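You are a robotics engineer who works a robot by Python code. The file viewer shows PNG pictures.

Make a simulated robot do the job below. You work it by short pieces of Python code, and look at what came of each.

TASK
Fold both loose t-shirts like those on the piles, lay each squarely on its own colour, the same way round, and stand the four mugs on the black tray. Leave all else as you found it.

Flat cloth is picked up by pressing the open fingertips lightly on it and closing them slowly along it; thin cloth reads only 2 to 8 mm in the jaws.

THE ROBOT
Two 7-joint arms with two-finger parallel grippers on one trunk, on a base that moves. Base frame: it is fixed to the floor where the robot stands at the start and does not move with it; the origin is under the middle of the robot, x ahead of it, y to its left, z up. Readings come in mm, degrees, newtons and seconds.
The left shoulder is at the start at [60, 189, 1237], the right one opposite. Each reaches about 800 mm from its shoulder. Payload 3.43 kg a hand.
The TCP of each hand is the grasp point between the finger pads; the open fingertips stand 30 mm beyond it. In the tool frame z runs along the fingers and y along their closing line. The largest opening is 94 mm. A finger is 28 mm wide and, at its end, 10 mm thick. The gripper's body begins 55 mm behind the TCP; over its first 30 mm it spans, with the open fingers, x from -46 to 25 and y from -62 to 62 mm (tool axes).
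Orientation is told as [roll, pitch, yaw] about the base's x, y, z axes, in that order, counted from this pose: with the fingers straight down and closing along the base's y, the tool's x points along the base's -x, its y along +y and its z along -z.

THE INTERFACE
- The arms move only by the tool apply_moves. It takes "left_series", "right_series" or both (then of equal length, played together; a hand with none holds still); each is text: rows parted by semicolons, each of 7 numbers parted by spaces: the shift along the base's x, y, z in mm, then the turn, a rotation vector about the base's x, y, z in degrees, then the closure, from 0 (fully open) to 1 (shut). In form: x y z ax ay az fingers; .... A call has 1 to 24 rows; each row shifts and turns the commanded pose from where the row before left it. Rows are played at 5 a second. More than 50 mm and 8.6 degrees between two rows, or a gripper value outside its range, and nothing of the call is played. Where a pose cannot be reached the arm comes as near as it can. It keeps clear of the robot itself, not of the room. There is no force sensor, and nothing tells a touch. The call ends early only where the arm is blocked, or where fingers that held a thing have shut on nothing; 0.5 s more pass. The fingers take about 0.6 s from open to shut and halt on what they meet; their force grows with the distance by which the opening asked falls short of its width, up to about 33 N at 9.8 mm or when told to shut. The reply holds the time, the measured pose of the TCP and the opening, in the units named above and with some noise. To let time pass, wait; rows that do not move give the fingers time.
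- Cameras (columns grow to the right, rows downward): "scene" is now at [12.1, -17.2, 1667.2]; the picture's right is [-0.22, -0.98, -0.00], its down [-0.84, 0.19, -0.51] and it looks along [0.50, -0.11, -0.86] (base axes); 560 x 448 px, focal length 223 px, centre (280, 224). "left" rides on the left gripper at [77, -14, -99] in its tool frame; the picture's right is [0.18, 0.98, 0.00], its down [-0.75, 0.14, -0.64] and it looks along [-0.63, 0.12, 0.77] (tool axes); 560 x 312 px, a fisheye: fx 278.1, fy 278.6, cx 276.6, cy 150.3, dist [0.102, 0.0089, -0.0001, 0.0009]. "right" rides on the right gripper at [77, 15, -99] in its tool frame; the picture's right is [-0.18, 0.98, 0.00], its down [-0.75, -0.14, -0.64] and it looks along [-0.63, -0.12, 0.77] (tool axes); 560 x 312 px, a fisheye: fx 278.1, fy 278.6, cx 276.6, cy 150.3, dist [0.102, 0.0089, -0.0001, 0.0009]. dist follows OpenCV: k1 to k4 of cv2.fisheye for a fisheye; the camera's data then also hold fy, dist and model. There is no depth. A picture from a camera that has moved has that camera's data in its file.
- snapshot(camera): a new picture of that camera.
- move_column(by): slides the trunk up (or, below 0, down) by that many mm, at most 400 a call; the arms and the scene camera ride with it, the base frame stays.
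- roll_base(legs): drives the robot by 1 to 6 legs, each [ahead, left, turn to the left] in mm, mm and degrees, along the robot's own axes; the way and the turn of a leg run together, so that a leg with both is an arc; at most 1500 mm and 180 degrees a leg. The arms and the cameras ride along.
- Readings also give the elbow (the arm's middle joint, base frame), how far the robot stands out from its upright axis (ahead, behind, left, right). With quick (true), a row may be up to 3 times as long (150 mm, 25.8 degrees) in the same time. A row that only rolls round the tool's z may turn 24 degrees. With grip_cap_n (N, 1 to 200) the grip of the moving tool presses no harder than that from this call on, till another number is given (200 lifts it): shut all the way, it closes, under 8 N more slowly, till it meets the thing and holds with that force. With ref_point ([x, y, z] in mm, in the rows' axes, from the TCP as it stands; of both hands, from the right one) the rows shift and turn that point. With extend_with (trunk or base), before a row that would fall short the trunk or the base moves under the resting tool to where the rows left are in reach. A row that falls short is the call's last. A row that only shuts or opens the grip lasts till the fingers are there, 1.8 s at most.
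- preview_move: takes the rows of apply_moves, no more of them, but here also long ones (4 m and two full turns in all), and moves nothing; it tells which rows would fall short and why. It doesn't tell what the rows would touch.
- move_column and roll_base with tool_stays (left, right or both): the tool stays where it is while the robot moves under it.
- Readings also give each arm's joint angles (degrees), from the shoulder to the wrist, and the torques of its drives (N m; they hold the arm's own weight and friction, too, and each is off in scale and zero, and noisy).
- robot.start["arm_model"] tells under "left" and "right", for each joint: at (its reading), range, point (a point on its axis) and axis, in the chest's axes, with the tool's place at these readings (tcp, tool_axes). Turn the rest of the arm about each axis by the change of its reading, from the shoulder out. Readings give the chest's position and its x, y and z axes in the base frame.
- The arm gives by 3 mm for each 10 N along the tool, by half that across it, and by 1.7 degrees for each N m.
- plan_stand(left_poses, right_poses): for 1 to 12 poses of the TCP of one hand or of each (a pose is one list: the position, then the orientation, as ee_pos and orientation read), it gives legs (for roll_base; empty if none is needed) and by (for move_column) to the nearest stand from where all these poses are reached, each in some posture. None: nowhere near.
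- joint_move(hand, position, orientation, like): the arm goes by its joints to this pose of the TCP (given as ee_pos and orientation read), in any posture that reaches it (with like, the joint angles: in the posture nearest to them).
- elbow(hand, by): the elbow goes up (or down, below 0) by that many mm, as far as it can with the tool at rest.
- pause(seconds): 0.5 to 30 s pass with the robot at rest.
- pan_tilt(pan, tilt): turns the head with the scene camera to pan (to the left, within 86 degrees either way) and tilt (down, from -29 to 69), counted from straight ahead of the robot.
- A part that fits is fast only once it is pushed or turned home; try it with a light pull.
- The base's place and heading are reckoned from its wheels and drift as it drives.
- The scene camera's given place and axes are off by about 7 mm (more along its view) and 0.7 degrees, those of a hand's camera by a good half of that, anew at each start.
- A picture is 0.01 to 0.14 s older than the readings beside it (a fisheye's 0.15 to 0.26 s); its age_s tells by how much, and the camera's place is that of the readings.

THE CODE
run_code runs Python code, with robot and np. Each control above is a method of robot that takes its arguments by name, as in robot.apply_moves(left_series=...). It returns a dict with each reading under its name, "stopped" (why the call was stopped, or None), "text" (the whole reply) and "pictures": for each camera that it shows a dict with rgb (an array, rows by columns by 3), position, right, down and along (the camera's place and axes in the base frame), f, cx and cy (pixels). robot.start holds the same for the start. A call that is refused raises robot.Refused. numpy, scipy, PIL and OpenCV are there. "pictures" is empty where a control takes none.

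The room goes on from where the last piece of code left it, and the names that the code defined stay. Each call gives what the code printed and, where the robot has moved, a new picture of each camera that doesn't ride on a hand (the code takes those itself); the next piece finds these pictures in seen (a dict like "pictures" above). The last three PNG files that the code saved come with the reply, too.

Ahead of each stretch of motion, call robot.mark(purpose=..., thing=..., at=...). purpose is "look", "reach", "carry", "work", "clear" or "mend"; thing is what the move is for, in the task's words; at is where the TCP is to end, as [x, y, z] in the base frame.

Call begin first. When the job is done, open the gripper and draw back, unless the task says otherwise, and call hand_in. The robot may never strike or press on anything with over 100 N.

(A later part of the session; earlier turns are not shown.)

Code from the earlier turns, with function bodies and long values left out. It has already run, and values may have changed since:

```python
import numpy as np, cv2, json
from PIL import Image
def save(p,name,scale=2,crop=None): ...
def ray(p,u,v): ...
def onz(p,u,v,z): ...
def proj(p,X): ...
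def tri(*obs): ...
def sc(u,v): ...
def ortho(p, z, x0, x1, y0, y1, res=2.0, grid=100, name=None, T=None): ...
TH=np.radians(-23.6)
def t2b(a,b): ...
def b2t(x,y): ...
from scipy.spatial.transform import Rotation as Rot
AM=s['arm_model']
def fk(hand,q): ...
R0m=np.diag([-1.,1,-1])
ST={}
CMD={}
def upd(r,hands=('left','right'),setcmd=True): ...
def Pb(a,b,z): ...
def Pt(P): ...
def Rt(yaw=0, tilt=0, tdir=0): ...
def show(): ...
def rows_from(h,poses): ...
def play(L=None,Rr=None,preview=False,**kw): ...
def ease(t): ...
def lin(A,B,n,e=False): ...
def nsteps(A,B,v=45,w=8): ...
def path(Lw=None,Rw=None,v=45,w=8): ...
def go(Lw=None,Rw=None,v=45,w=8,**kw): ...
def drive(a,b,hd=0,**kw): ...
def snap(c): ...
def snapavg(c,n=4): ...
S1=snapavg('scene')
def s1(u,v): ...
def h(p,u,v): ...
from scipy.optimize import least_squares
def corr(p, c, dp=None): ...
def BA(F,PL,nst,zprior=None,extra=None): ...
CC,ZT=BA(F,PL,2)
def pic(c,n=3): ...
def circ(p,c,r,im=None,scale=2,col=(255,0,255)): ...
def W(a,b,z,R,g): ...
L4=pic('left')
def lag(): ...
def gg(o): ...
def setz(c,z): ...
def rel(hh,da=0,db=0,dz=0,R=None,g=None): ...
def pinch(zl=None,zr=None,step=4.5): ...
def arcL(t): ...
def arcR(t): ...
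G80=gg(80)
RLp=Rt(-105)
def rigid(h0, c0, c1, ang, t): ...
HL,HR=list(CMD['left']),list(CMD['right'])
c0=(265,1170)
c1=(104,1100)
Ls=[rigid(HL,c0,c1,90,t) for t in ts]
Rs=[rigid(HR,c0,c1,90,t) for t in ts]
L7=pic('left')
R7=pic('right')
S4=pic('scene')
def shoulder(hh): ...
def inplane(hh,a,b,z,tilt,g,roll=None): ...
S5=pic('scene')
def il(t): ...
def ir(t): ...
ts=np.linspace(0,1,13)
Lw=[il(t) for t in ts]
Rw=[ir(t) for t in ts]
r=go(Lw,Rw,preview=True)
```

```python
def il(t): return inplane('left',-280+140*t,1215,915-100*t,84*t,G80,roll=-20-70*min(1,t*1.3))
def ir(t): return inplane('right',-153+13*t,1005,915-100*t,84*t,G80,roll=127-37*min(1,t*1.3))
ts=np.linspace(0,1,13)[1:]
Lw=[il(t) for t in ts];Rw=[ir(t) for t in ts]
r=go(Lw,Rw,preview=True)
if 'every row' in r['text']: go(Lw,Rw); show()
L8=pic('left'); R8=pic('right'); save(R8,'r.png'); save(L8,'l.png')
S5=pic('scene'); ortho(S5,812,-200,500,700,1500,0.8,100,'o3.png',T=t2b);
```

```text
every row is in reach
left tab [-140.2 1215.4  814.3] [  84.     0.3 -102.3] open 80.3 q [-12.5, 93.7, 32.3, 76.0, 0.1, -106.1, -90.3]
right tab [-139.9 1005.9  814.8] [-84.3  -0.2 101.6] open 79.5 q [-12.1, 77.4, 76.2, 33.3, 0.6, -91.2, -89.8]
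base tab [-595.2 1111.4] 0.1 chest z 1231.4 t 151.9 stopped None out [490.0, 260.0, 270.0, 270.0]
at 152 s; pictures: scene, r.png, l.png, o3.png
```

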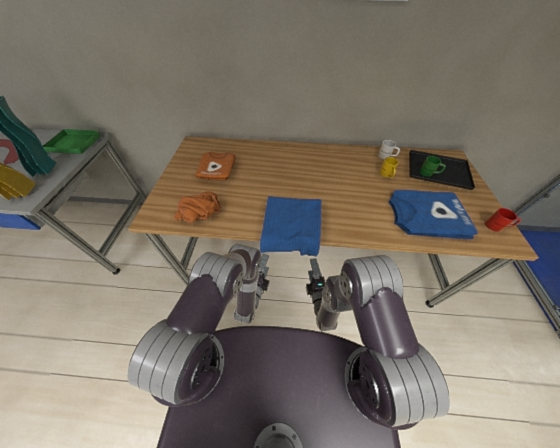

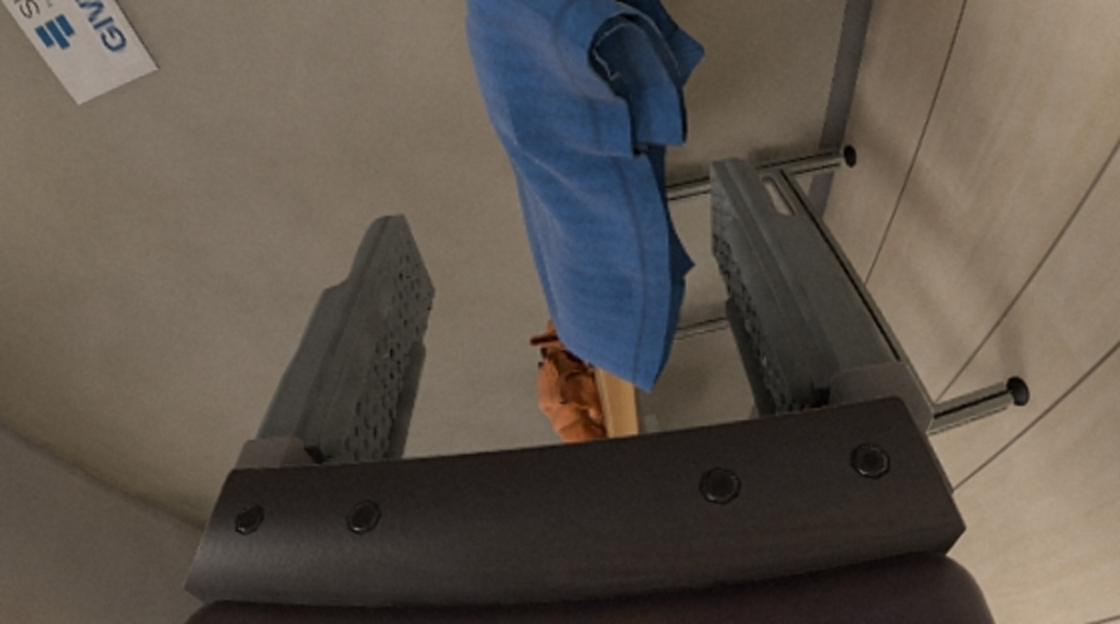

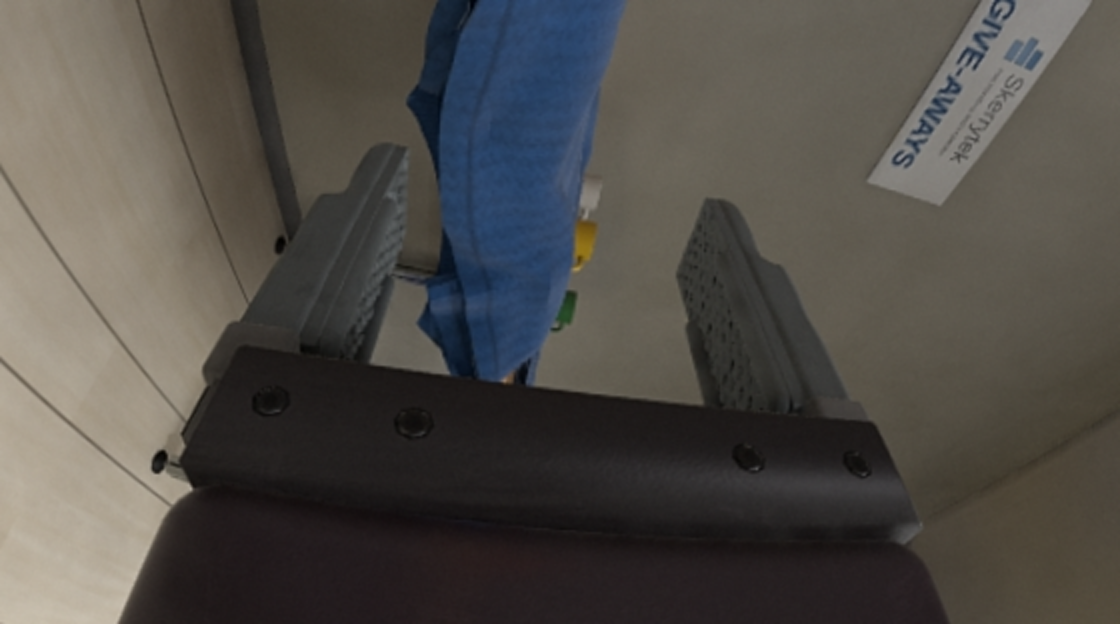

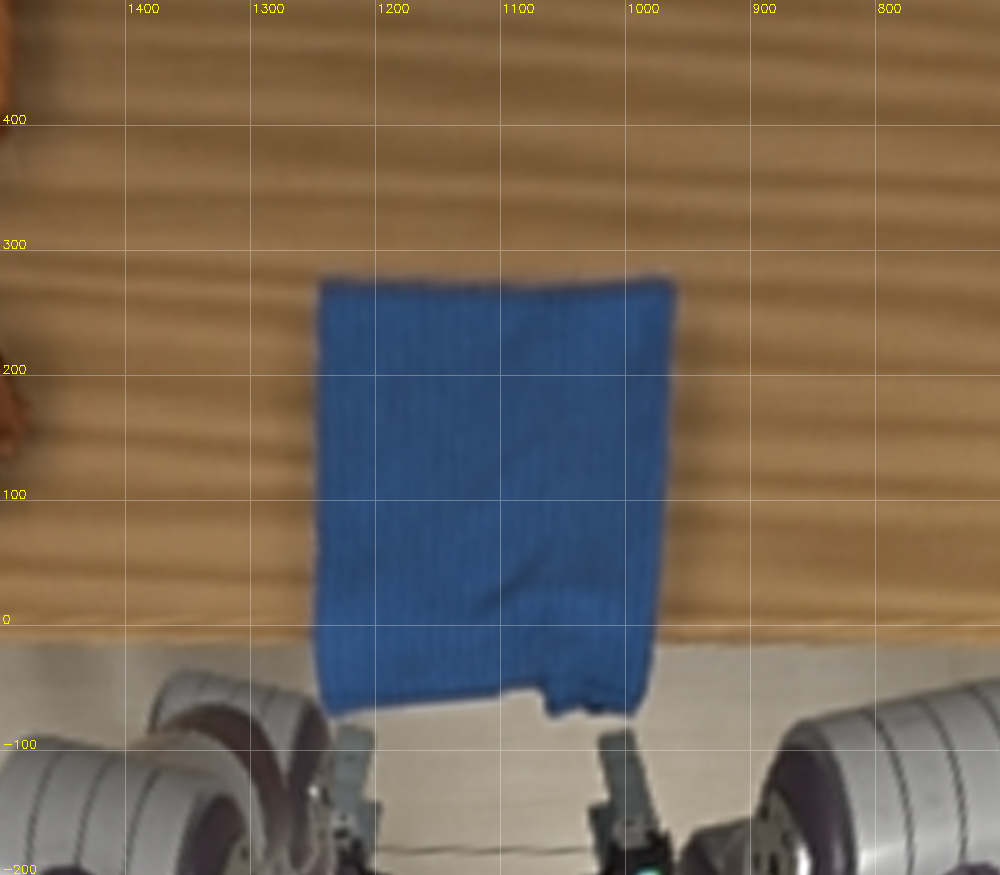

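```python
for nm,o in {'neckL':[h(L8,407,101),h(R8,693,265)],'neckR':[h(L8,418,323),h(R8,704,50)],'flap':[h(L8,428,281),h(R8,685,143)],
  'hemL':[h(R8,652,391),(S5,*proj(S5,Pb(-73,1234,812)))]}.items():
    X,e=tri(*o); print(nm,Pt(X).round(1),e)
def line(p,A,B,im,scale=2,col=(255,0,255),n=40):
    P=np.array([Pb(*(np.array(A)+(np.array(B)-np.array(A))*t)) for t in np.linspace(0,1,n)])
    uv=(proj(p,P)+0.5)*scale-0.5; uv=uv[np.isfinite(uv).all(1)]
    cv2.polylines(im,[np.round(uv*16).astype(np.int32)],False,col,1,cv2.LINE_AA,4)
def big(p,scale=2): return cv2.resize(p['rgb'],None,fx=scale,fy=scale,interpolation=cv2.INTER_CUBIC)
im=big(R8)
line(R8,(3,950,802),(5,1900,802),im);line(R8,(3,950,775),(5,1900,775),im,col=(0,255,0)); Image.fromarray(im).save('r.png')
ortho(S5,801,-100,100,700,1500,0.6,50,'o3.png',T=t2b);
```

```text
neckL [  -9.5 1168.2  736.4] [1.4, 1.4]
neckR [ -27.7 1018.6  741.6] [0.4, 0.4]
flap [ -27.2 1062.8  749.4] [0.1, 0.1]
hemL [ -49.8 1238.9  774.3] [1.2, 1.2]
at 152 s; pictures: r.png, o3.png
```

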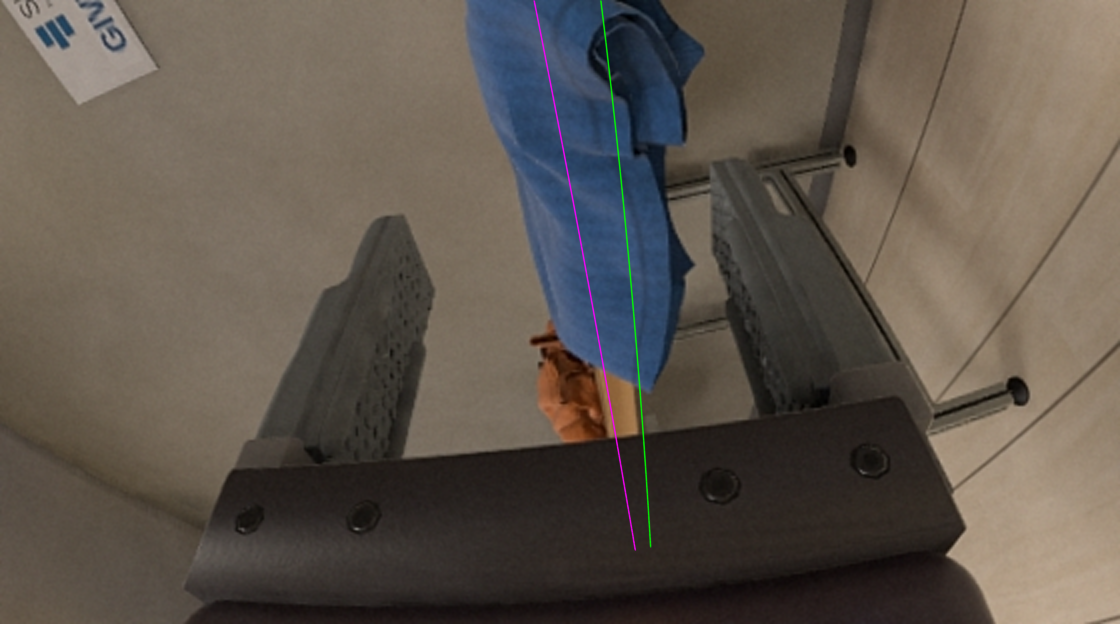

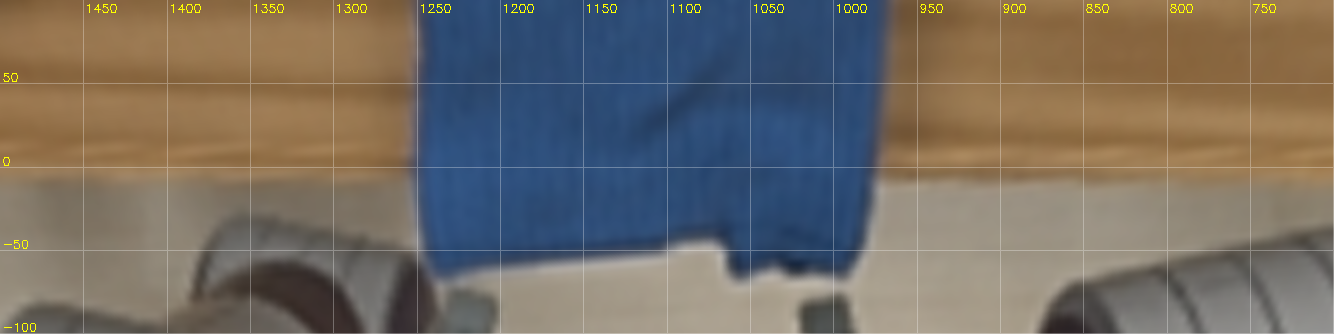

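```python
RhL=CMD['left'][1]; RhR=CMD['right'][1]
Lw=[W(-85,1222,790,RhL,0),W(-2,1221,790,RhL,0)];Rw=[W(-85,997,791,RhR,0),W(-2,997,791,RhR,0)]
r=go(Lw,Rw,v=[30,20],preview=True)
if 'every row' in r['text']: go(Lw,Rw,v=[30,20]); show(); lag()
L9=pic('left'); R9=pic('right'); save(R9,'r.png'); save(L9,'l.png')
```

```text
every row is in reach
left tab [  -2.6 1221.   789.3] [ 8.420e+01  1.000e-01 -1.023e+02] open 93.8 q [-6.4, 105.6, 15.7, 53.0, -6.1, -78.6, -89.5]
right tab [ -1.4 997.4 790. ] [-8.380e+01 -1.000e-01  1.016e+02] open 93.6 q [-5.6, 97.2, 46.5, 20.3, -6.4, -68.0, -88.1]
base tab [-595.3 1111.3] 0.1 chest z 1231.4 t 154.1 stopped None out [630.0, 260.0, 260.0, 260.0]
left lag [-0.6 -0.  -0.7] tq [0.49, -22.21, -7.79, -0.95, 0.38, -0.81, 0.1]
right lag [ 0.6  0.4 -1. ] tq [0.0, -15.05, -5.32, -2.96, 0.05, -1.12, 0.04]
at 154 s; pictures: scene, r.png, l.png
```

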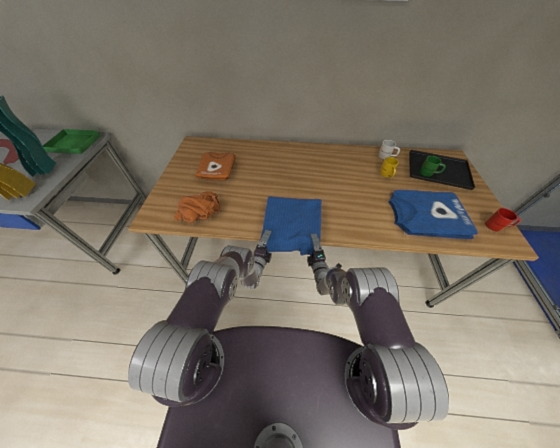

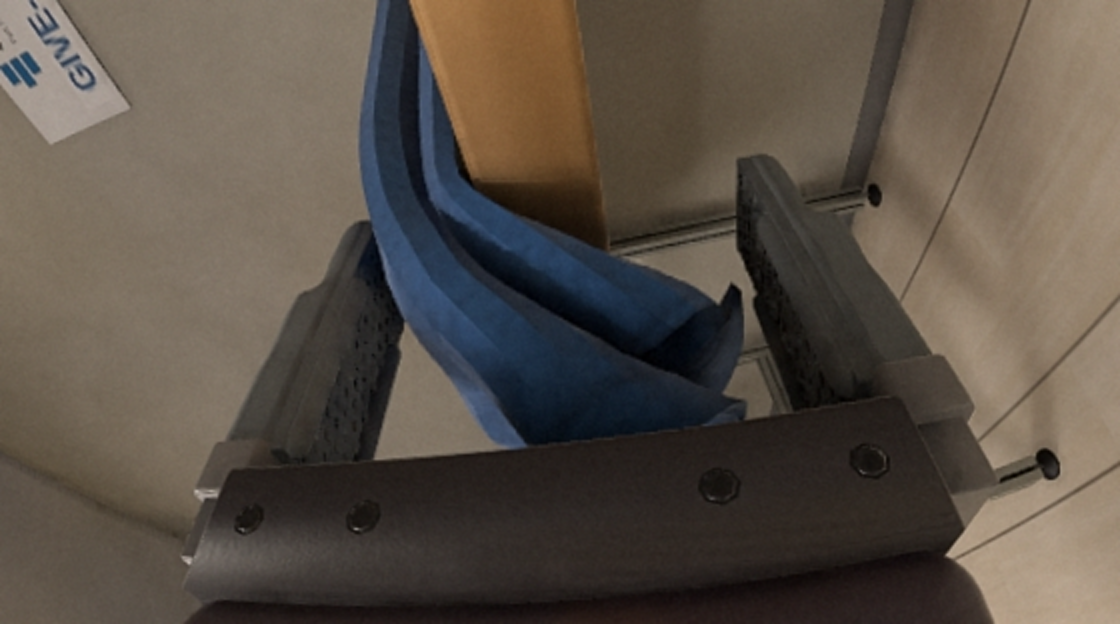

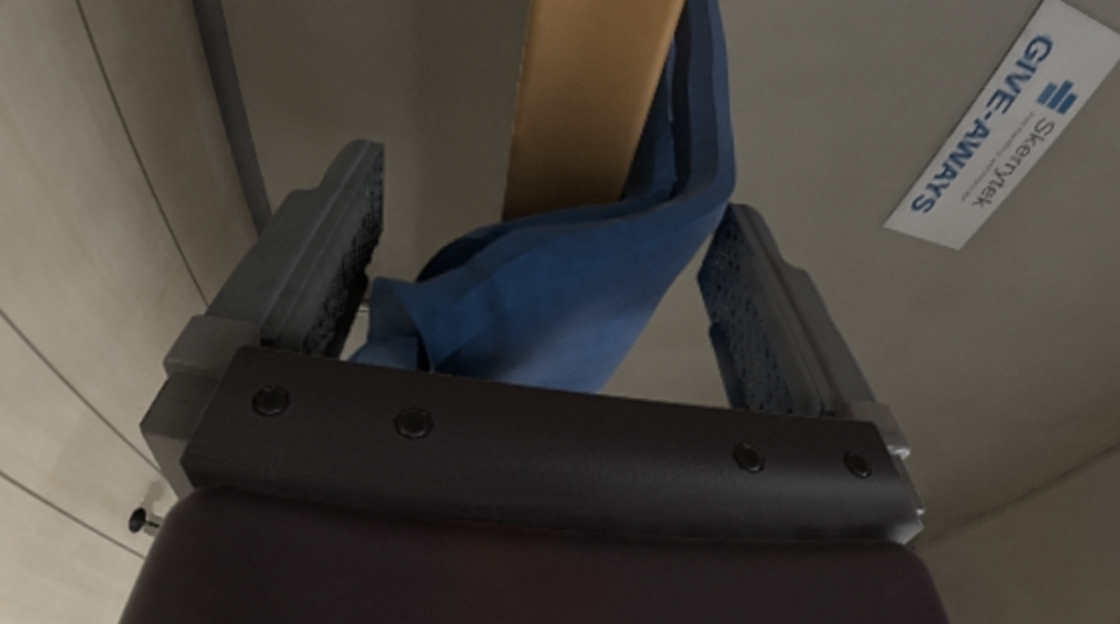

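```python
def az(p,u,v):
    o,d=ray(*h(p,u,v)); A=Pt(o); B=Pt(o+d*100); return A[[0,2]],(B[2]-A[2])/(B[0]-A[0])
for nm,o in {'R9top':[(R9,412,5),(R9,465,165)],'R9bot':[(R9,577,5),(R9,606,230)],'R8top':[(R8,595,372),(R8,607,434)],'R8bot':[(R8,635,392),(R8,638,432)],'L9top':[(L9,686,5),(L9,628,180)],'L9bot':[(L9,530,5),(L9,505,205)]}.items():
    print(nm,[(np.round(az(*x)[0],1).tolist(),round(az(*x)[1],3)) for x in o])
```

```text
R9top [([-84.8, 785.5], np.float64(0.169)), ([-84.8, 785.5], np.float64(0.171))]
R9bot [([-84.8, 785.5], np.float64(-0.118)), ([-84.8, 785.5], np.float64(-0.114))]
R8top [([-223.4, 809.7], np.float64(-0.003)), ([-223.4, 809.7], np.float64(-0.0))]
R8bot [([-223.4, 809.7], np.float64(-0.135)), ([-223.4, 809.7], np.float64(-0.132))]
L9top [([-84.2, 786.3], np.float64(0.151)), ([-84.2, 786.3], np.float64(0.152))]
L9bot [([-84.2, 786.3], np.float64(-0.121)), ([-84.2, 786.3], np.float64(-0.115))]
at 154 s; pictures: none, as the robot has not moved
```

```python
def scoop(b,R,dz,ac=0):
    return [W(ac-4,b,797+dz,R,0),W(ac-8,b,804+dz,R,0),W(ac-15,b,812+dz,R,0),W(ac-21,b,819+dz,R,0),W(ac-23,b,822+dz,R,gg(84)),
            W(ac-25,b,821+dz,R,gg(68)),W(ac-26,b,819+dz,R,gg(52)),W(ac-27,b,816+dz,R,gg(36)),W(ac-28,b,813+dz,R,gg(22)),W(ac-28,b,812+dz,R,1),W(ac-28,b,812+dz,R,1)]
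robot.mark(purpose='reach',thing='folded blue t-shirt',at=list(Pb(-28,1221,812)))
play(scoop(1221,RhL,0),scoop(997,RhR,2),grip_cap_n=20); show(); lag()
L9=pic('left'); R9=pic('right'); save(R9,'r.png'); save(L9,'l.png')
S5=pic('scene'); ortho(S5,812,-200,400,800,1400,0.7,100,'o3.png',T=t2b);
```

```text
left tab [ -29.  1221.   810.8] [  84.1    0.2 -102.3] open 51.8 q [-6.9, 97.2, 21.9, 62.6, -5.4, -85.9, -90.4]
right tab [-26.9 997.5 812.9] [-8.400e+01 -1.000e-01  1.015e+02] open 39.0 q [-6.2, 85.5, 58.0, 26.5, -5.5, -74.0, -89.0]
base tab [-595.3 1111.3] 0.1 chest z 1231.3 t 157.0 stopped None out [600.0, 260.0, 260.0, 260.0]
left lag [-1.   0.  -1.2] tq [0.33, -21.96, -7.84, -0.78, 0.43, -0.94, 0.09]
right lag [ 1.1  0.5 -1.1] tq [-0.61, -14.23, -4.99, -3.34, 0.04, -1.15, 0.04]
at 159 s; pictures: scene, r.png, l.png, o3.png
```

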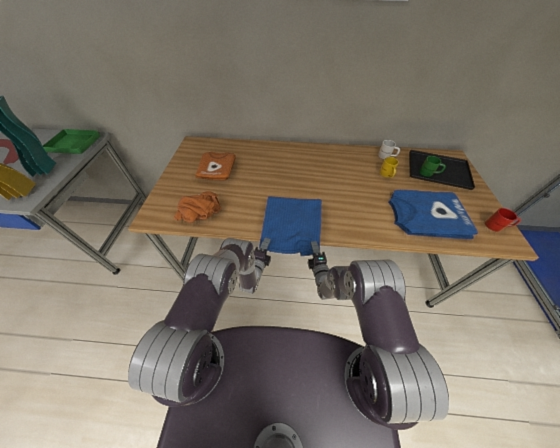

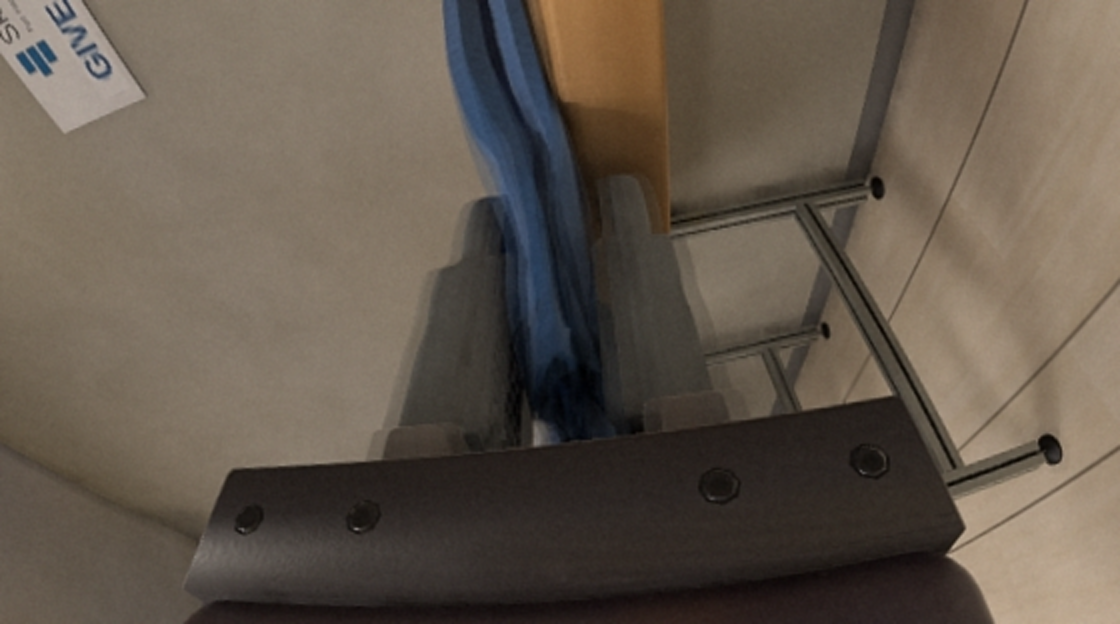

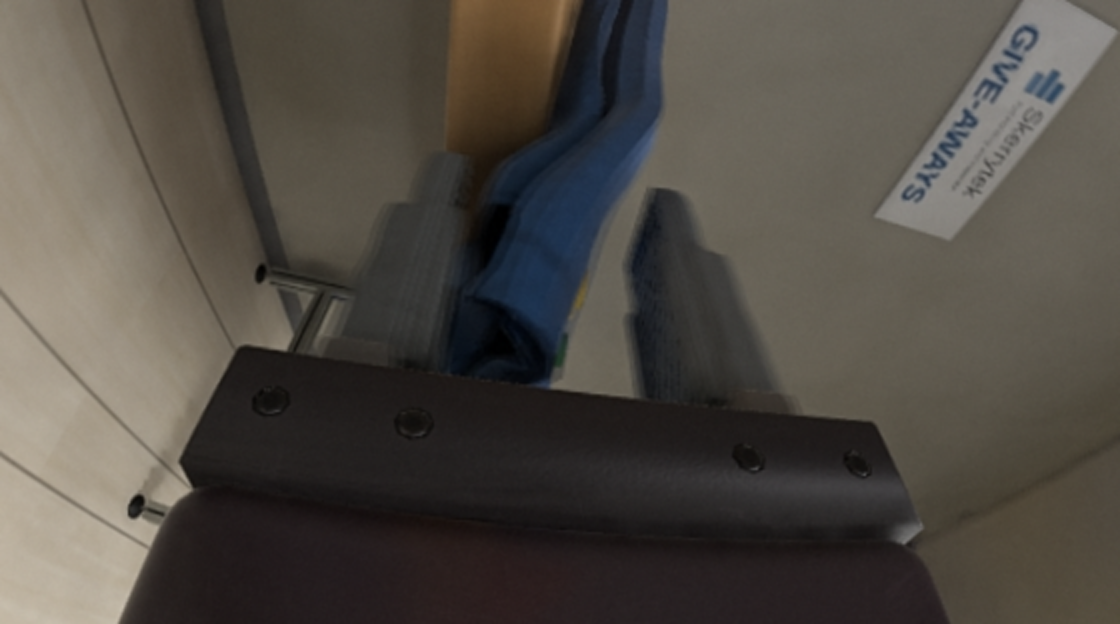

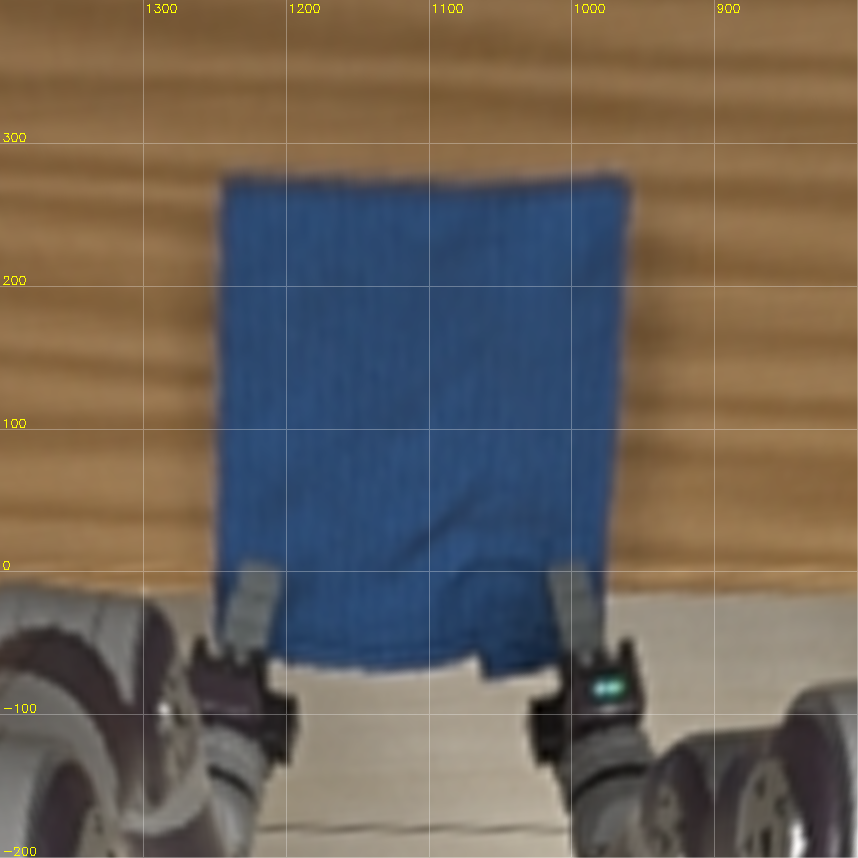

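```python
r=robot.pause(seconds=0.5); upd(r,setcmd=False); show()
L9=pic('left'); R9=pic('right'); save(R9,'r.png'); save(L9,'l.png')
```

```text
left tab [ -28.5 1221.   811.4] [  84.1    0.2 -102.3] open 9.8 q [-7.0, 96.9, 22.1, 62.8, -5.4, -85.9, -90.4]
right tab [-27.2 997.  812.9] [-83.8   0.  101.5] open 12.6 q [-6.1, 85.3, 58.1, 26.6, -5.6, -74.0, -89.0]
base tab [-595.3 1111.3] 0.1 chest z 1231.3 t 159.4 stopped None out [600.0, 260.0, 260.0, 260.0]
at 159 s; pictures: scene, r.png, l.png
```

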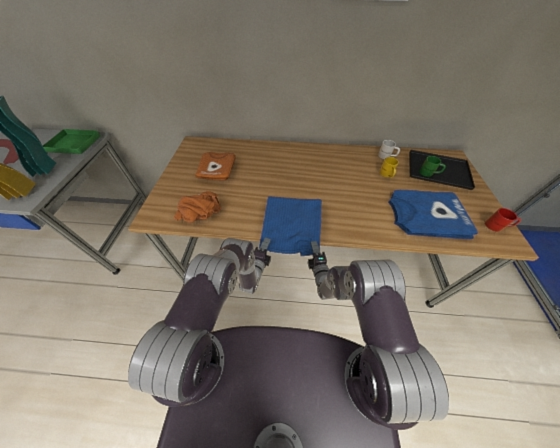

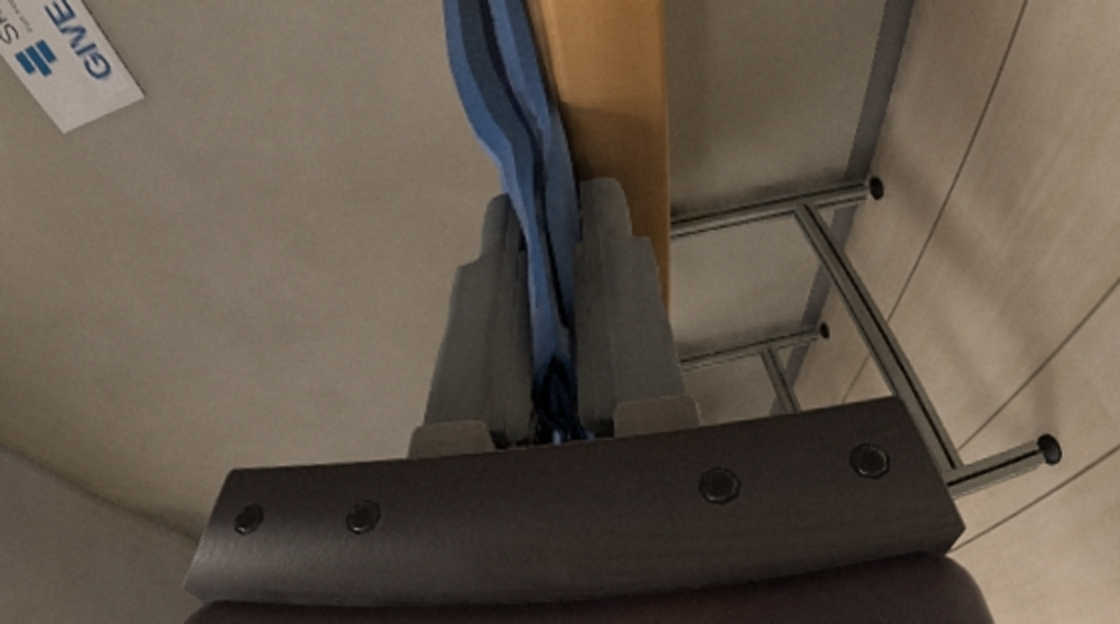

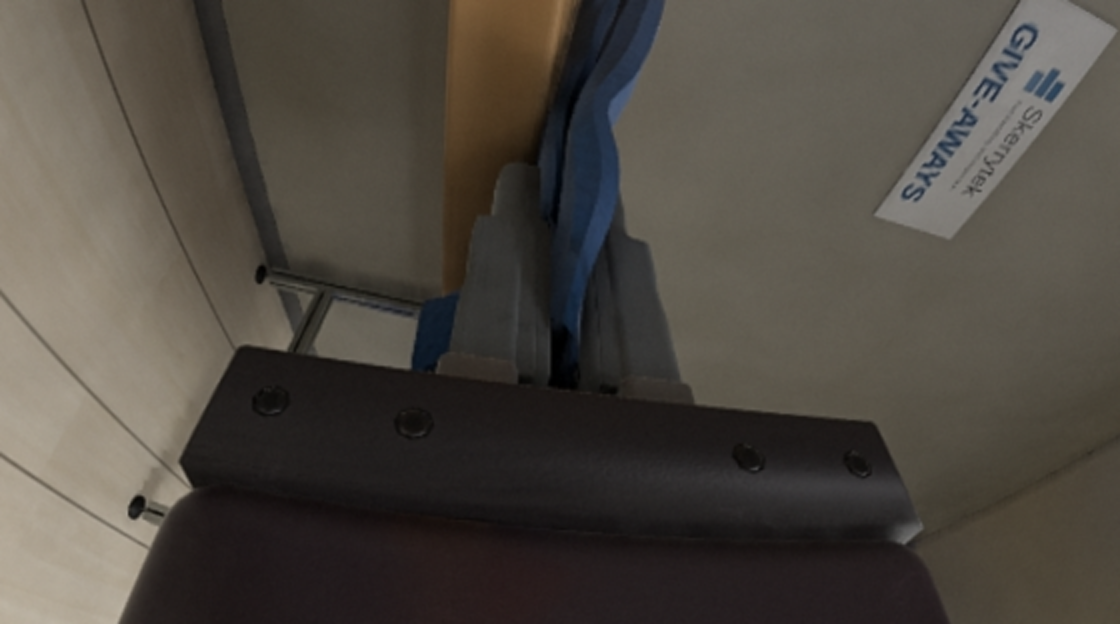

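```python
S5=pic('scene')
print('right foot',Pt(onz(S5,430,304,15)).round(), Pt(onz(corr(S1,CC[0]),926/2.5,840/2.5,15)).round())
print('left foot',Pt(onz(S5,117,272,15)).round(),Pt(onz(S5,190,288,15)).round())
save(S5,'a.png',5,(380,200,560,330))
# base outline from L4 (robot at a=-384,b=921.5) and R3
ims=[ortho(p,z,-700,-50,600,1250,1.6,100,T=t2b) for p in (L4,) for z in (150,220,290)]
Image.fromarray(np.hstack(ims)).save('o.png')
```

```text
right foot [52. 51. 15.] [48. 52. 15.]
left foot [ 114. 2474.   15.] [  31. 1849.   15.]
at 159 s; pictures: a.png, o.png
```

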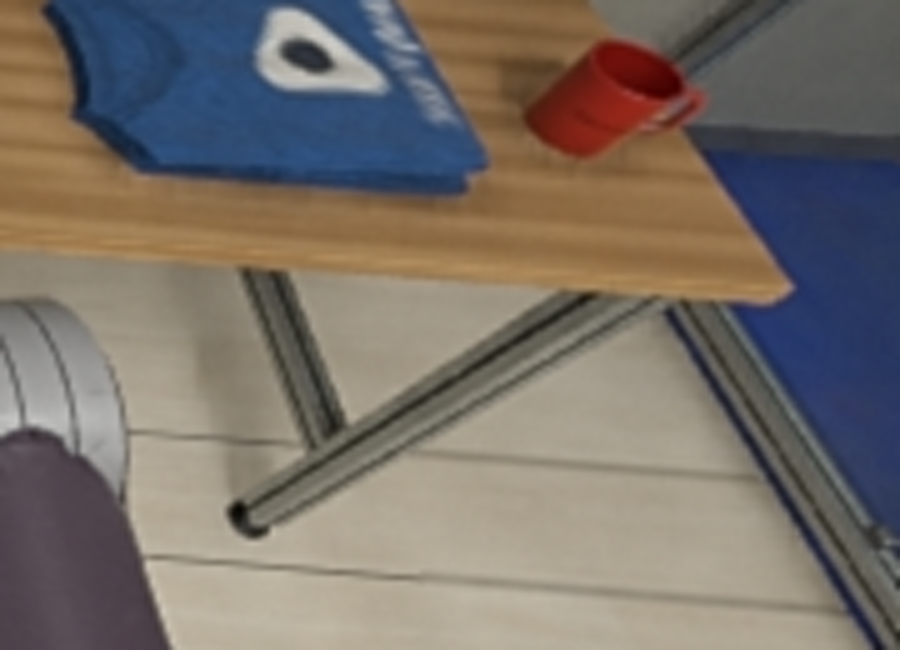

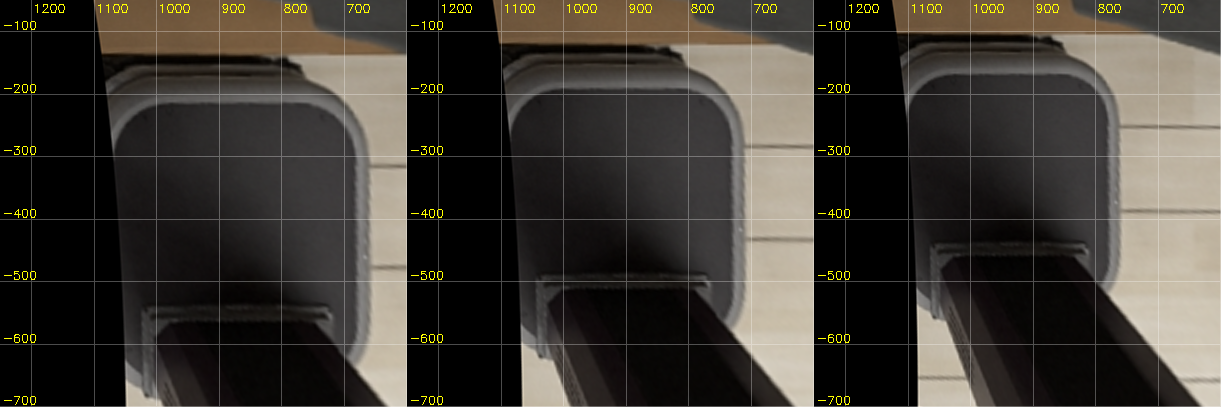

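```python
def ik(hh,pose,base,q0=None,cz=None):
    # base=(a,b,heading) in the table frame
    cz=cz or ST['chest position'][2]
    x,y=t2b(base[0],base[1]); Rb=Rot.from_rotvec([0,0,TH+np.radians(base[2])]).as_matrix()
    c=np.array([x,y,cz])+Rb@np.array([1.6,-2.5,0])
    p=Rb.T@(pose[0]-c); Rg=Rb.T@pose[1].as_matrix()@R0m
    rng=np.array(AM[hh]['range'])
    if q0 is None:
        sh=np.array([58,190 if hh=='left' else -188]); az=np.degrees(np.arctan2(p[1]-sh[1],p[0]-sh[0])); yaw=np.degrees(np.arctan2(-Rg[1,0],-Rg[0,0]))
        j7=((yaw-az) if hh=='left' else -(yaw-az)); j7=(j7+180)%360-180
        q0=[az if hh=='left' else -az,45,30,70,0,15,j7]
    q0=np.clip(q0,rng[:,0]+1,rng[:,1]-1)
    def f(q):
        t,R,_=fk(hh,q); return np.r_[t-p,200*Rot.from_matrix(R@Rg.T).as_rotvec(),0.01*(q-q0)]
    r=least_squares(f,q0,bounds=(rng[:,0],rng[:,1])); t,R,pts=fk(hh,r.x)
    return float(np.linalg.norm(r.fun[:6])),r.x,np.vstack([pts,t])
def gap(pl,pr):
    def dense(P): return np.vstack([np.linspace(P[i],P[i+1],8) for i in range(1,len(P)-1)])
    A,B=dense(pl),dense(pr); return np.min(np.linalg.norm(A[:,None]-B[None],axis=2))
def test(Lp,Rp,base,cz=None):
    el,ql,pl=ik('left',Lp,base,cz=cz); er,qr,pr=ik('right',Rp,base,cz=cz)
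    print(base,cz,'L',round(el),ql.round().tolist(),'x',pl[-1][:2].round(),'R',round(er),qr.round().tolist(),'gap',round(gap(pl,pr)))
for base in((-230,300,20),(-230,330,10),(-200,350,15)):
    for cz in(1410,1330):
        test(W(112,236,1190,Rt(0),1),W(335,236,1190,Rt(180),1),base,cz)
        test(W(112,380,1000,Rt(0,15,-90),1),W(335,380,1000,Rt(180,15,-90),1),base,cz)
for base in((-200,520,15),(-200,560,10),(-170,560,0)):
    for cz in(1237,1300):
        test(W(112,380,1000,Rt(0,15,-90),1),W(335,380,1000,Rt(180,15,-90),1),base,cz)
        test(W(112,522,872,Rt(0,30,-90),1),W(335,522,872,Rt(180,30,-90),1),base,cz)
```

```text
(-230, 300, 20) 1410 L 0 [-57.0, 34.0, 28.0, 81.0, 0.0, 38.0, 37.0] x [ 298. -175.] R 0 [8.0, 37.0, 26.0, 77.0, 0.0, 40.0, -168.0] gap 122
(-230, 300, 20) 1410 L 0 [-30.0, 39.0, 73.0, 49.0, 43.0, 22.0, -30.0] x [347. -39.] R 0 [-13.0, 89.0, 7.0, 38.0, -15.0, 55.0, -137.0] gap 156
(-230, 300, 20) 1330 L 0 [-57.0, 26.0, 24.0, 83.0, 0.0, 48.0, 37.0] x [ 298. -175.] R 0 [8.0, 29.0, 22.0, 78.0, 0.0, 50.0, -168.0] gap 116
(-230, 300, 20) 1330 L 0 [-30.0, 25.0, 65.0, 68.0, 40.0, 23.0, -27.0] x [347. -39.] R 0 [-13.0, 72.0, 11.0, 51.0, -15.0, 55.0, -137.0] gap 160
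(-230, 330, 10) 1410 L 0 [-53.0, 32.0, 29.0, 83.0, 0.0, 36.0, 42.0] x [ 319. -149.] R 0 [0.0, 42.0, 23.0, 70.0, 0.0, 45.0, -170.0] gap 112
(-230, 330, 10) 1410 L 0 [-26.0, 32.0, 85.0, 44.0, 46.0, 20.0, -27.0] x [344.  -8.] R 7 [-21.0, 100.0, -12.0, 44.0, -16.0, 55.0, -140.0] gap 147
(-230, 330, 10) 1330 L 0 [-52.0, 24.0, 24.0, 85.0, 0.0, 47.0, 42.0] x [ 319. -149.] R 0 [0.0, 35.0, 20.0, 71.0, 0.0, 54.0, -170.0] gap 106
(-230, 330, 10) 1330 L 0 [-26.0, 16.0, 77.0, 66.0, 43.0, 22.0, -24.0] x [344.  -8.] R 5 [-21.0, 86.0, -12.0, 59.0, -16.0, 55.0, -140.0] gap 150
(-200, 350, 15) 1410 L 0 [-61.0, 33.0, 28.0, 82.0, 0.0, 37.0, 46.0] x [ 270. -188.] R 1 [8.0, 43.0, 7.0, 96.0, -1.0, 34.0, -172.0] gap 104
(-200, 350, 15) 1410 L 0 [-36.0, 30.0, 89.0, 42.0, 46.0, 20.0, -23.0] x [308. -49.] R 0 [-15.0, 77.0, 19.0, 48.0, -18.0, 45.0, -136.0] gap 164
(-200, 350, 15) 1330 L 0 [-61.0, 25.0, 24.0, 83.0, 0.0, 48.0, 46.0] x [ 270. -188.] R 2 [8.0, 34.0, 5.0, 96.0, -0.0, 45.0, -172.0] gap 98
(-200, 350, 15) 1330 L 0 [-36.0, 14.0, 80.0, 65.0, 43.0, 21.0, -20.0] x [308. -49.] R 0 [-15.0, 62.0, 22.0, 58.0, -18.0, 47.0, -137.0] gap 163
(-200, 520, 15) 1237 L 0 [-58.0, 29.0, 40.0, 78.0, 26.0, 26.0, 20.0] x [ 264. -213.] R 0 [4.0, 35.0, 31.0, 78.0, -23.0, 40.0, -151.0] gap 123
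(-200, 520, 15) 1237 L 0 [-32.0, 20.0, 95.0, 43.0, 69.0, 31.0, -46.0] x [300. -76.] R 3 [-17.0, 87.0, -12.0, 70.0, -31.0, 55.0, -125.0] gap 174
(-200, 520, 15) 1300 L 0 [-58.0, 35.0, 48.0, 68.0, 31.0, 22.0, 15.0] x [ 264. -213.] R 0 [4.0, 43.0, 35.0, 72.0, -26.0, 35.0, -147.0] gap 128
(-200, 520, 15) 1300 L 0 [-32.0, 38.0, 95.0, 27.0, 71.0, 30.0, -49.0] x [300. -76.] R 5 [-17.0, 99.0, -12.0, 59.0, -31.0, 55.0, -126.0] gap 173
(-200, 560, 10) 1237 L 0 [-58.0, 32.0, 36.0, 76.0, 23.0, 26.0, 28.0] x [ 274. -229.] R 54 [11.0, 16.0, 86.0, 21.0, -5.0, 55.0, 172.0] gap 106
(-200, 560, 10) 1237 L 0 [-35.0, 20.0, 95.0, 44.0, 75.0, 28.0, -45.0] x [299. -89.] R 0 [-19.0, 86.0, -8.0, 68.0, -32.0, 55.0, -128.0] gap 162
(-200, 560, 10) 1300 L 0 [-58.0, 39.0, 43.0, 67.0, 28.0, 22.0, 24.0] x [ 274. -229.] R 57 [12.0, 65.0, -12.0, 102.0, 1.0, 24.0, 172.0] gap 122
(-200, 560, 10) 1300 L 0 [-35.0, 38.0, 95.0, 28.0, 78.0, 28.0, -49.0] x [299. -89.] R 2 [-19.0, 99.0, -12.0, 58.0, -32.0, 55.0, -128.0] gap 160
(-170, 560, 0) 1237 L 0 [-55.0, 22.0, 46.0, 82.0, 26.0, 20.0, 31.0] x [ 280. -178.] R 0 [-8.0, 38.0, 29.0, 75.0, -22.0, 42.0, -155.0] gap 112
(-170, 560, 0) 1237 L 0 [-29.0, 13.0, 95.0, 63.0, 103.0, 27.0, -72.0] x [280. -36.] R 4 [-30.0, 88.0, -12.0, 69.0, -32.0, 55.0, -128.0] gap 138
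(-170, 560, 0) 1300 L 0 [-55.0, 26.0, 58.0, 69.0, 31.0, 17.0, 26.0] x [ 280. -178.] R 0 [-8.0, 46.0, 32.0, 70.0, -25.0, 37.0, -151.0] gap 116
(-170, 560, 0) 1300 L 0 [-29.0, 31.0, 95.0, 48.0, 109.0, 27.0, -78.0] x [280. -36.] R 6 [-30.0, 99.0, -12.0, 57.0, -32.0, 55.0, -128.0] gap 130
at 159 s; pictures: none, as the robot has not moved
```

```python
def Rl(yaw,lb,la):
    # lean lb toward -b and la toward +a
    return Rot.from_rotvec([0,0,TH])*Rot.from_rotvec([-np.radians(lb),0,0])*Rot.from_rotvec([0,-np.radians(la),0])*Rot.from_rotvec([0,0,np.radians(yaw)])
import itertools
def poses(t,lb,la):
    b=236+272*t; z=832+270*(1-t)+12*t; d=30*np.sin(np.radians(lb)); e=30*np.cos(np.radians(lb))
    return W(116,b+d,z+e,Rl(0,lb,0),1),W(330-30*np.sin(np.radians(la)),b+d,z+e,Rl(180,lb,la),1)
res=[]
for a0,b0,hd,cz in itertools.product((-280,-230,-190),(270,320,370),(10,25,40),(1290,1370)):
    if np.hypot(a0-50,b0-50)<350: continue
    out=[]
    for t,lb,la in((0,10,0),(0.5,15,8),(1,15,18)):
        Lp,Rp=poses(t,lb,la); el,ql,pl=ik('left',Lp,(a0,b0,hd),cz=cz); er,qr,pr=ik('right',Rp,(a0,b0,hd),cz=cz)
        out.append((round(max(el,er)),round(gap(pl,pr)),round(pl[-1][0])))
    res.append(((a0,b0,hd,cz),out))
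for r_ in res:
    if max(o[0] for o in r_[1])<8: print(r_)
```

```text
((-280, 270, 40, 1290), [(0, 123, 283), (0, 152, 372), (2, 116, 460)])
((-280, 320, 40, 1290), [(0, 106, 251), (0, 155, 340), (0, 121, 428)])
((-280, 320, 40, 1370), [(0, 118, 251), (0, 160, 340), (3, 114, 428)])
((-280, 370, 25, 1290), [(0, 103, 303), (0, 144, 361), (0, 114, 419)])
((-230, 270, 40, 1290), [(0, 129, 245), (0, 163, 334), (0, 127, 421)])
((-230, 270, 40, 1370), [(0, 136, 245), (0, 167, 334), (5, 122, 421)])
((-230, 320, 25, 1290), [(0, 125, 279), (0, 155, 337), (0, 120, 395)])
((-230, 320, 40, 1290), [(0, 107, 213), (0, 164, 302), (0, 129, 389)])
((-230, 320, 40, 1370), [(0, 112, 213), (0, 168, 302), (0, 128, 389)])
((-230, 370, 10, 1290), [(0, 111, 317), (0, 137, 341), (0, 109, 364)])
((-230, 370, 25, 1290), [(0, 108, 258), (0, 154, 316), (0, 124, 374)])
((-230, 370, 25, 1370), [(0, 117, 258), (0, 154, 316), (0, 121, 374)])
((-190, 320, 10, 1290), [(0, 133, 286), (0, 149, 310), (5, 117, 334)])
((-190, 320, 25, 1290), [(0, 129, 242), (0, 164, 301), (0, 127, 358)])
((-190, 320, 25, 1370), [(0, 133, 242), (0, 166, 301), (0, 123, 358)])
((-190, 320, 40, 1290), [(0, 107, 182), (0, 170, 271), (0, 133, 359)])
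((-190, 320, 40, 1370), [(0, 106, 182), (0, 173, 271), (0, 133, 359)])
((-190, 370, 10, 1290), [(0, 118, 277), (0, 150, 301), (0, 118, 325)])
((-190, 370, 10, 1370), [(0, 120, 277), (0, 153, 301), (5, 114, 325)])
((-190, 370, 25, 1290), [(0, 110, 221), (0, 162, 280), (0, 130, 337)])
((-190, 370, 25, 1370), [(0, 117, 221), (0, 165, 280), (0, 128, 337)])
at 159 s; pictures: none, as the robot has not moved
```

```python
robot.mark(purpose='carry',thing='folded blue t-shirt',at=list(Pb(330,515,875)))
def lift(hh,b0,b1,t):
    tilt=84-52*t; tip=3+55*t
    return inplane(hh,tip-30*np.sin(np.radians(tilt)),b0+(b1-b0)*t,812+295*t,tilt,1)
ts=np.linspace(0,1,13)[1:]
Ls=[lift('left',1221,1218,t) for t in ts]; Rs=[lift('right',997,1000,t) for t in ts]
r=play(Ls,Rs,preview=True)
if 'every row' in r['text']:
    play(Ls,Rs); r=robot.move_column(by=100); upd(r); show()
L9=pic('left'); R9=pic('right'); save(R9,'r.png'); save(L9,'l.png')
```

```text
every row is in reach
left tab [  42.9 1217.9 1205.5] [ 32.3  -0.1 -98.3] open 9.8 q [-8.3, 44.7, -0.8, 88.9, 0.6, 14.8, -90.6]
right tab [  44.1 1000.4 1205.4] [-31.9  -0.2  97.7] open 12.5 q [-7.5, 24.5, 44.6, 55.1, 0.5, 23.8, -90.5]
base tab [-595.3 1111.3] 0.1 chest z 1335.2 t 164.1 stopped None out [670.0, 260.0, 260.0, 260.0]
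at 165 s; pictures: scene, r.png, l.png
```

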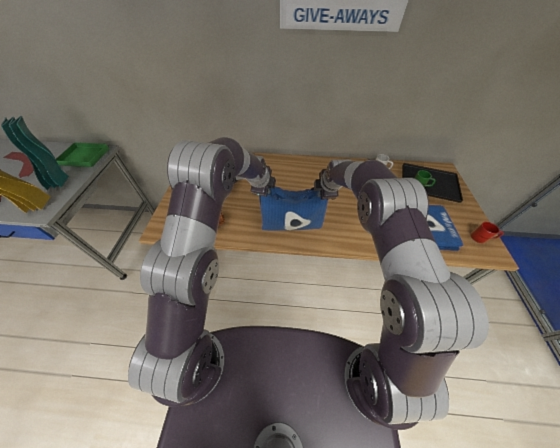

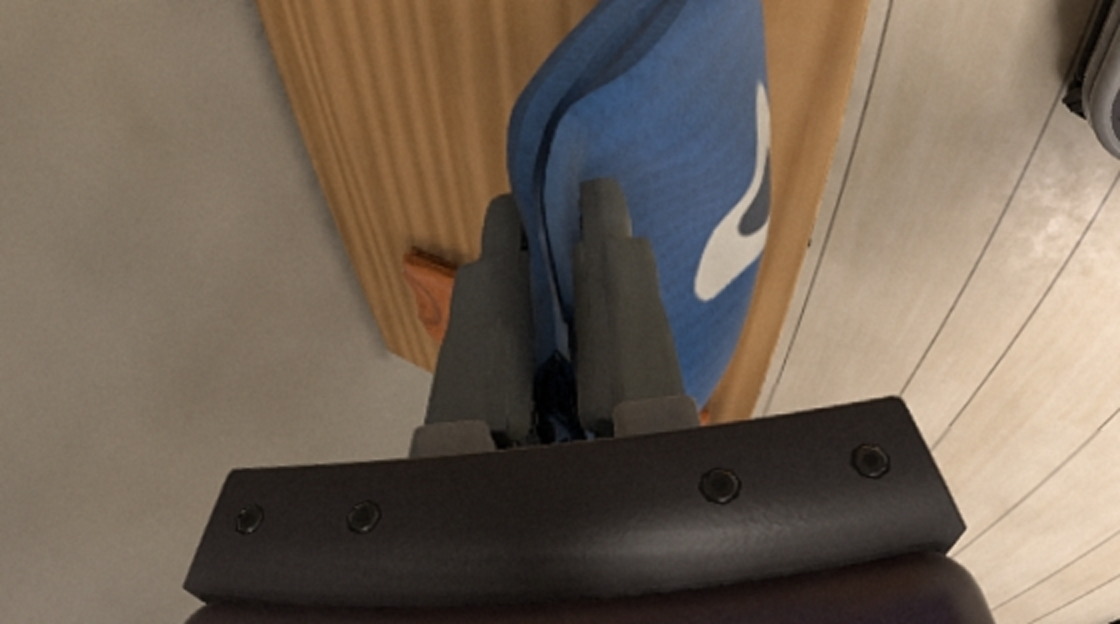

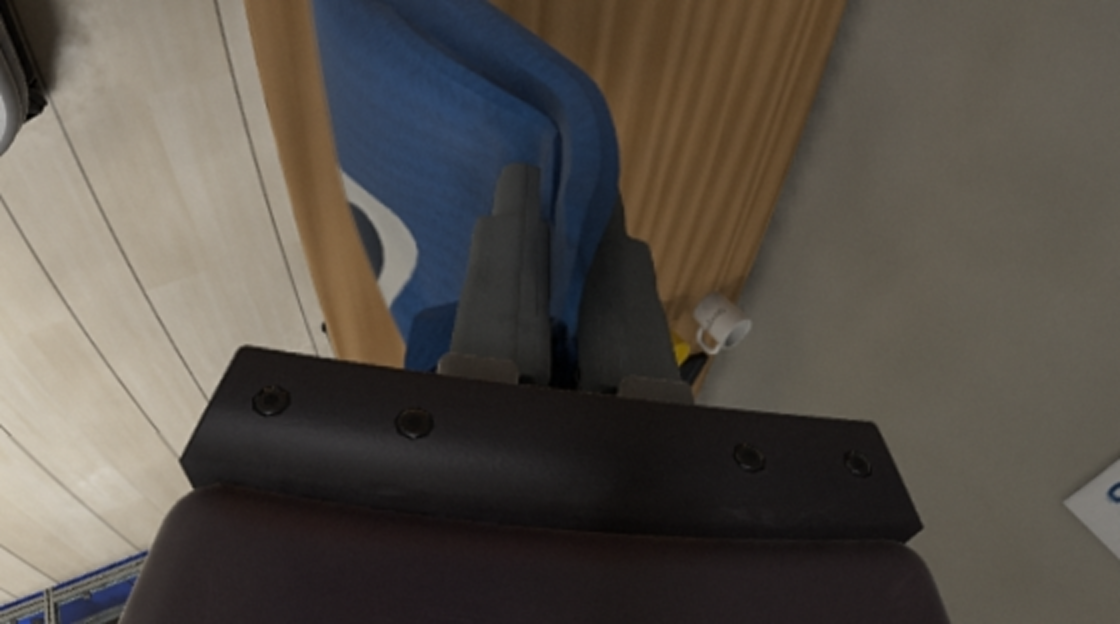

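```python
S6=pic('scene'); save(S6,'a.png',8,(230,160,360,250))
def basenow():
    x,y,hd=ST['robot x, y, heading']; a,b=b2t(x,y); return (a,b,hd-np.degrees(TH))
def reframe(pose,bfrom,bto):
    # the same pose relative to the robot, had it stood at bto instead of bfrom
    p=Pt(pose[0]); th=np.radians(bto[2]-bfrom[2]); d=p[:2]-np.array(bfrom[:2])
    q=np.array(bto[:2])+np.array([np.cos(th)*d[0]-np.sin(th)*d[1],np.sin(th)*d[0]+np.cos(th)*d[1]])
    return W(q[0],q[1],p[2],Rot.from_rotvec([0,0,th])*pose[1],pose[2])
def pairpath(L0_,R0_,L1_,R1_,n):
    # move the middle straight and turn the pair about it
    m0=(L0_[0]+R0_[0])/2; m1=(L1_[0]+R1_[0])/2; d0=(L0_[0]-R0_[0])/2; d1=(L1_[0]-R1_[0])/2
    t0=np.arctan2(d0[1],d0[0]); dt=(np.arctan2(d1[1],d1[0])-t0+np.pi)%(2*np.pi)-np.pi
    l=lin(L0_,L1_,n); r_=lin(R0_,R1_,n); Lo=[];Ro=[]
    for i in range(n):
        t=(i+1)/n; rr=np.hypot(*d0[:2])*(1-t)+np.hypot(*d1[:2])*t
        d=np.array([rr*np.cos(t0+dt*t),rr*np.sin(t0+dt*t),d0[2]*(1-t)+d1[2]*t]); m=m0+(m1-m0)*t
        Lo.append((m+d,l[i][1],l[i][2])); Ro.append((m-d,r_[i][1],r_[i][2]))
    return Lo,Ro
BP=(-230,320,25)
L1_=reframe(W(116,290,1200,Rl(0,10,0),1),BP,basenow()); R1_=reframe(W(328,290,1200,Rl(180,10,2),1),BP,basenow())
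Ls,Rs=pairpath(CMD['left'],CMD['right'],L1_,R1_,16)
r=play(Ls,Rs,preview=True)
```

```text
every row is in reach
at 165 s; pictures: scene, a.png
```

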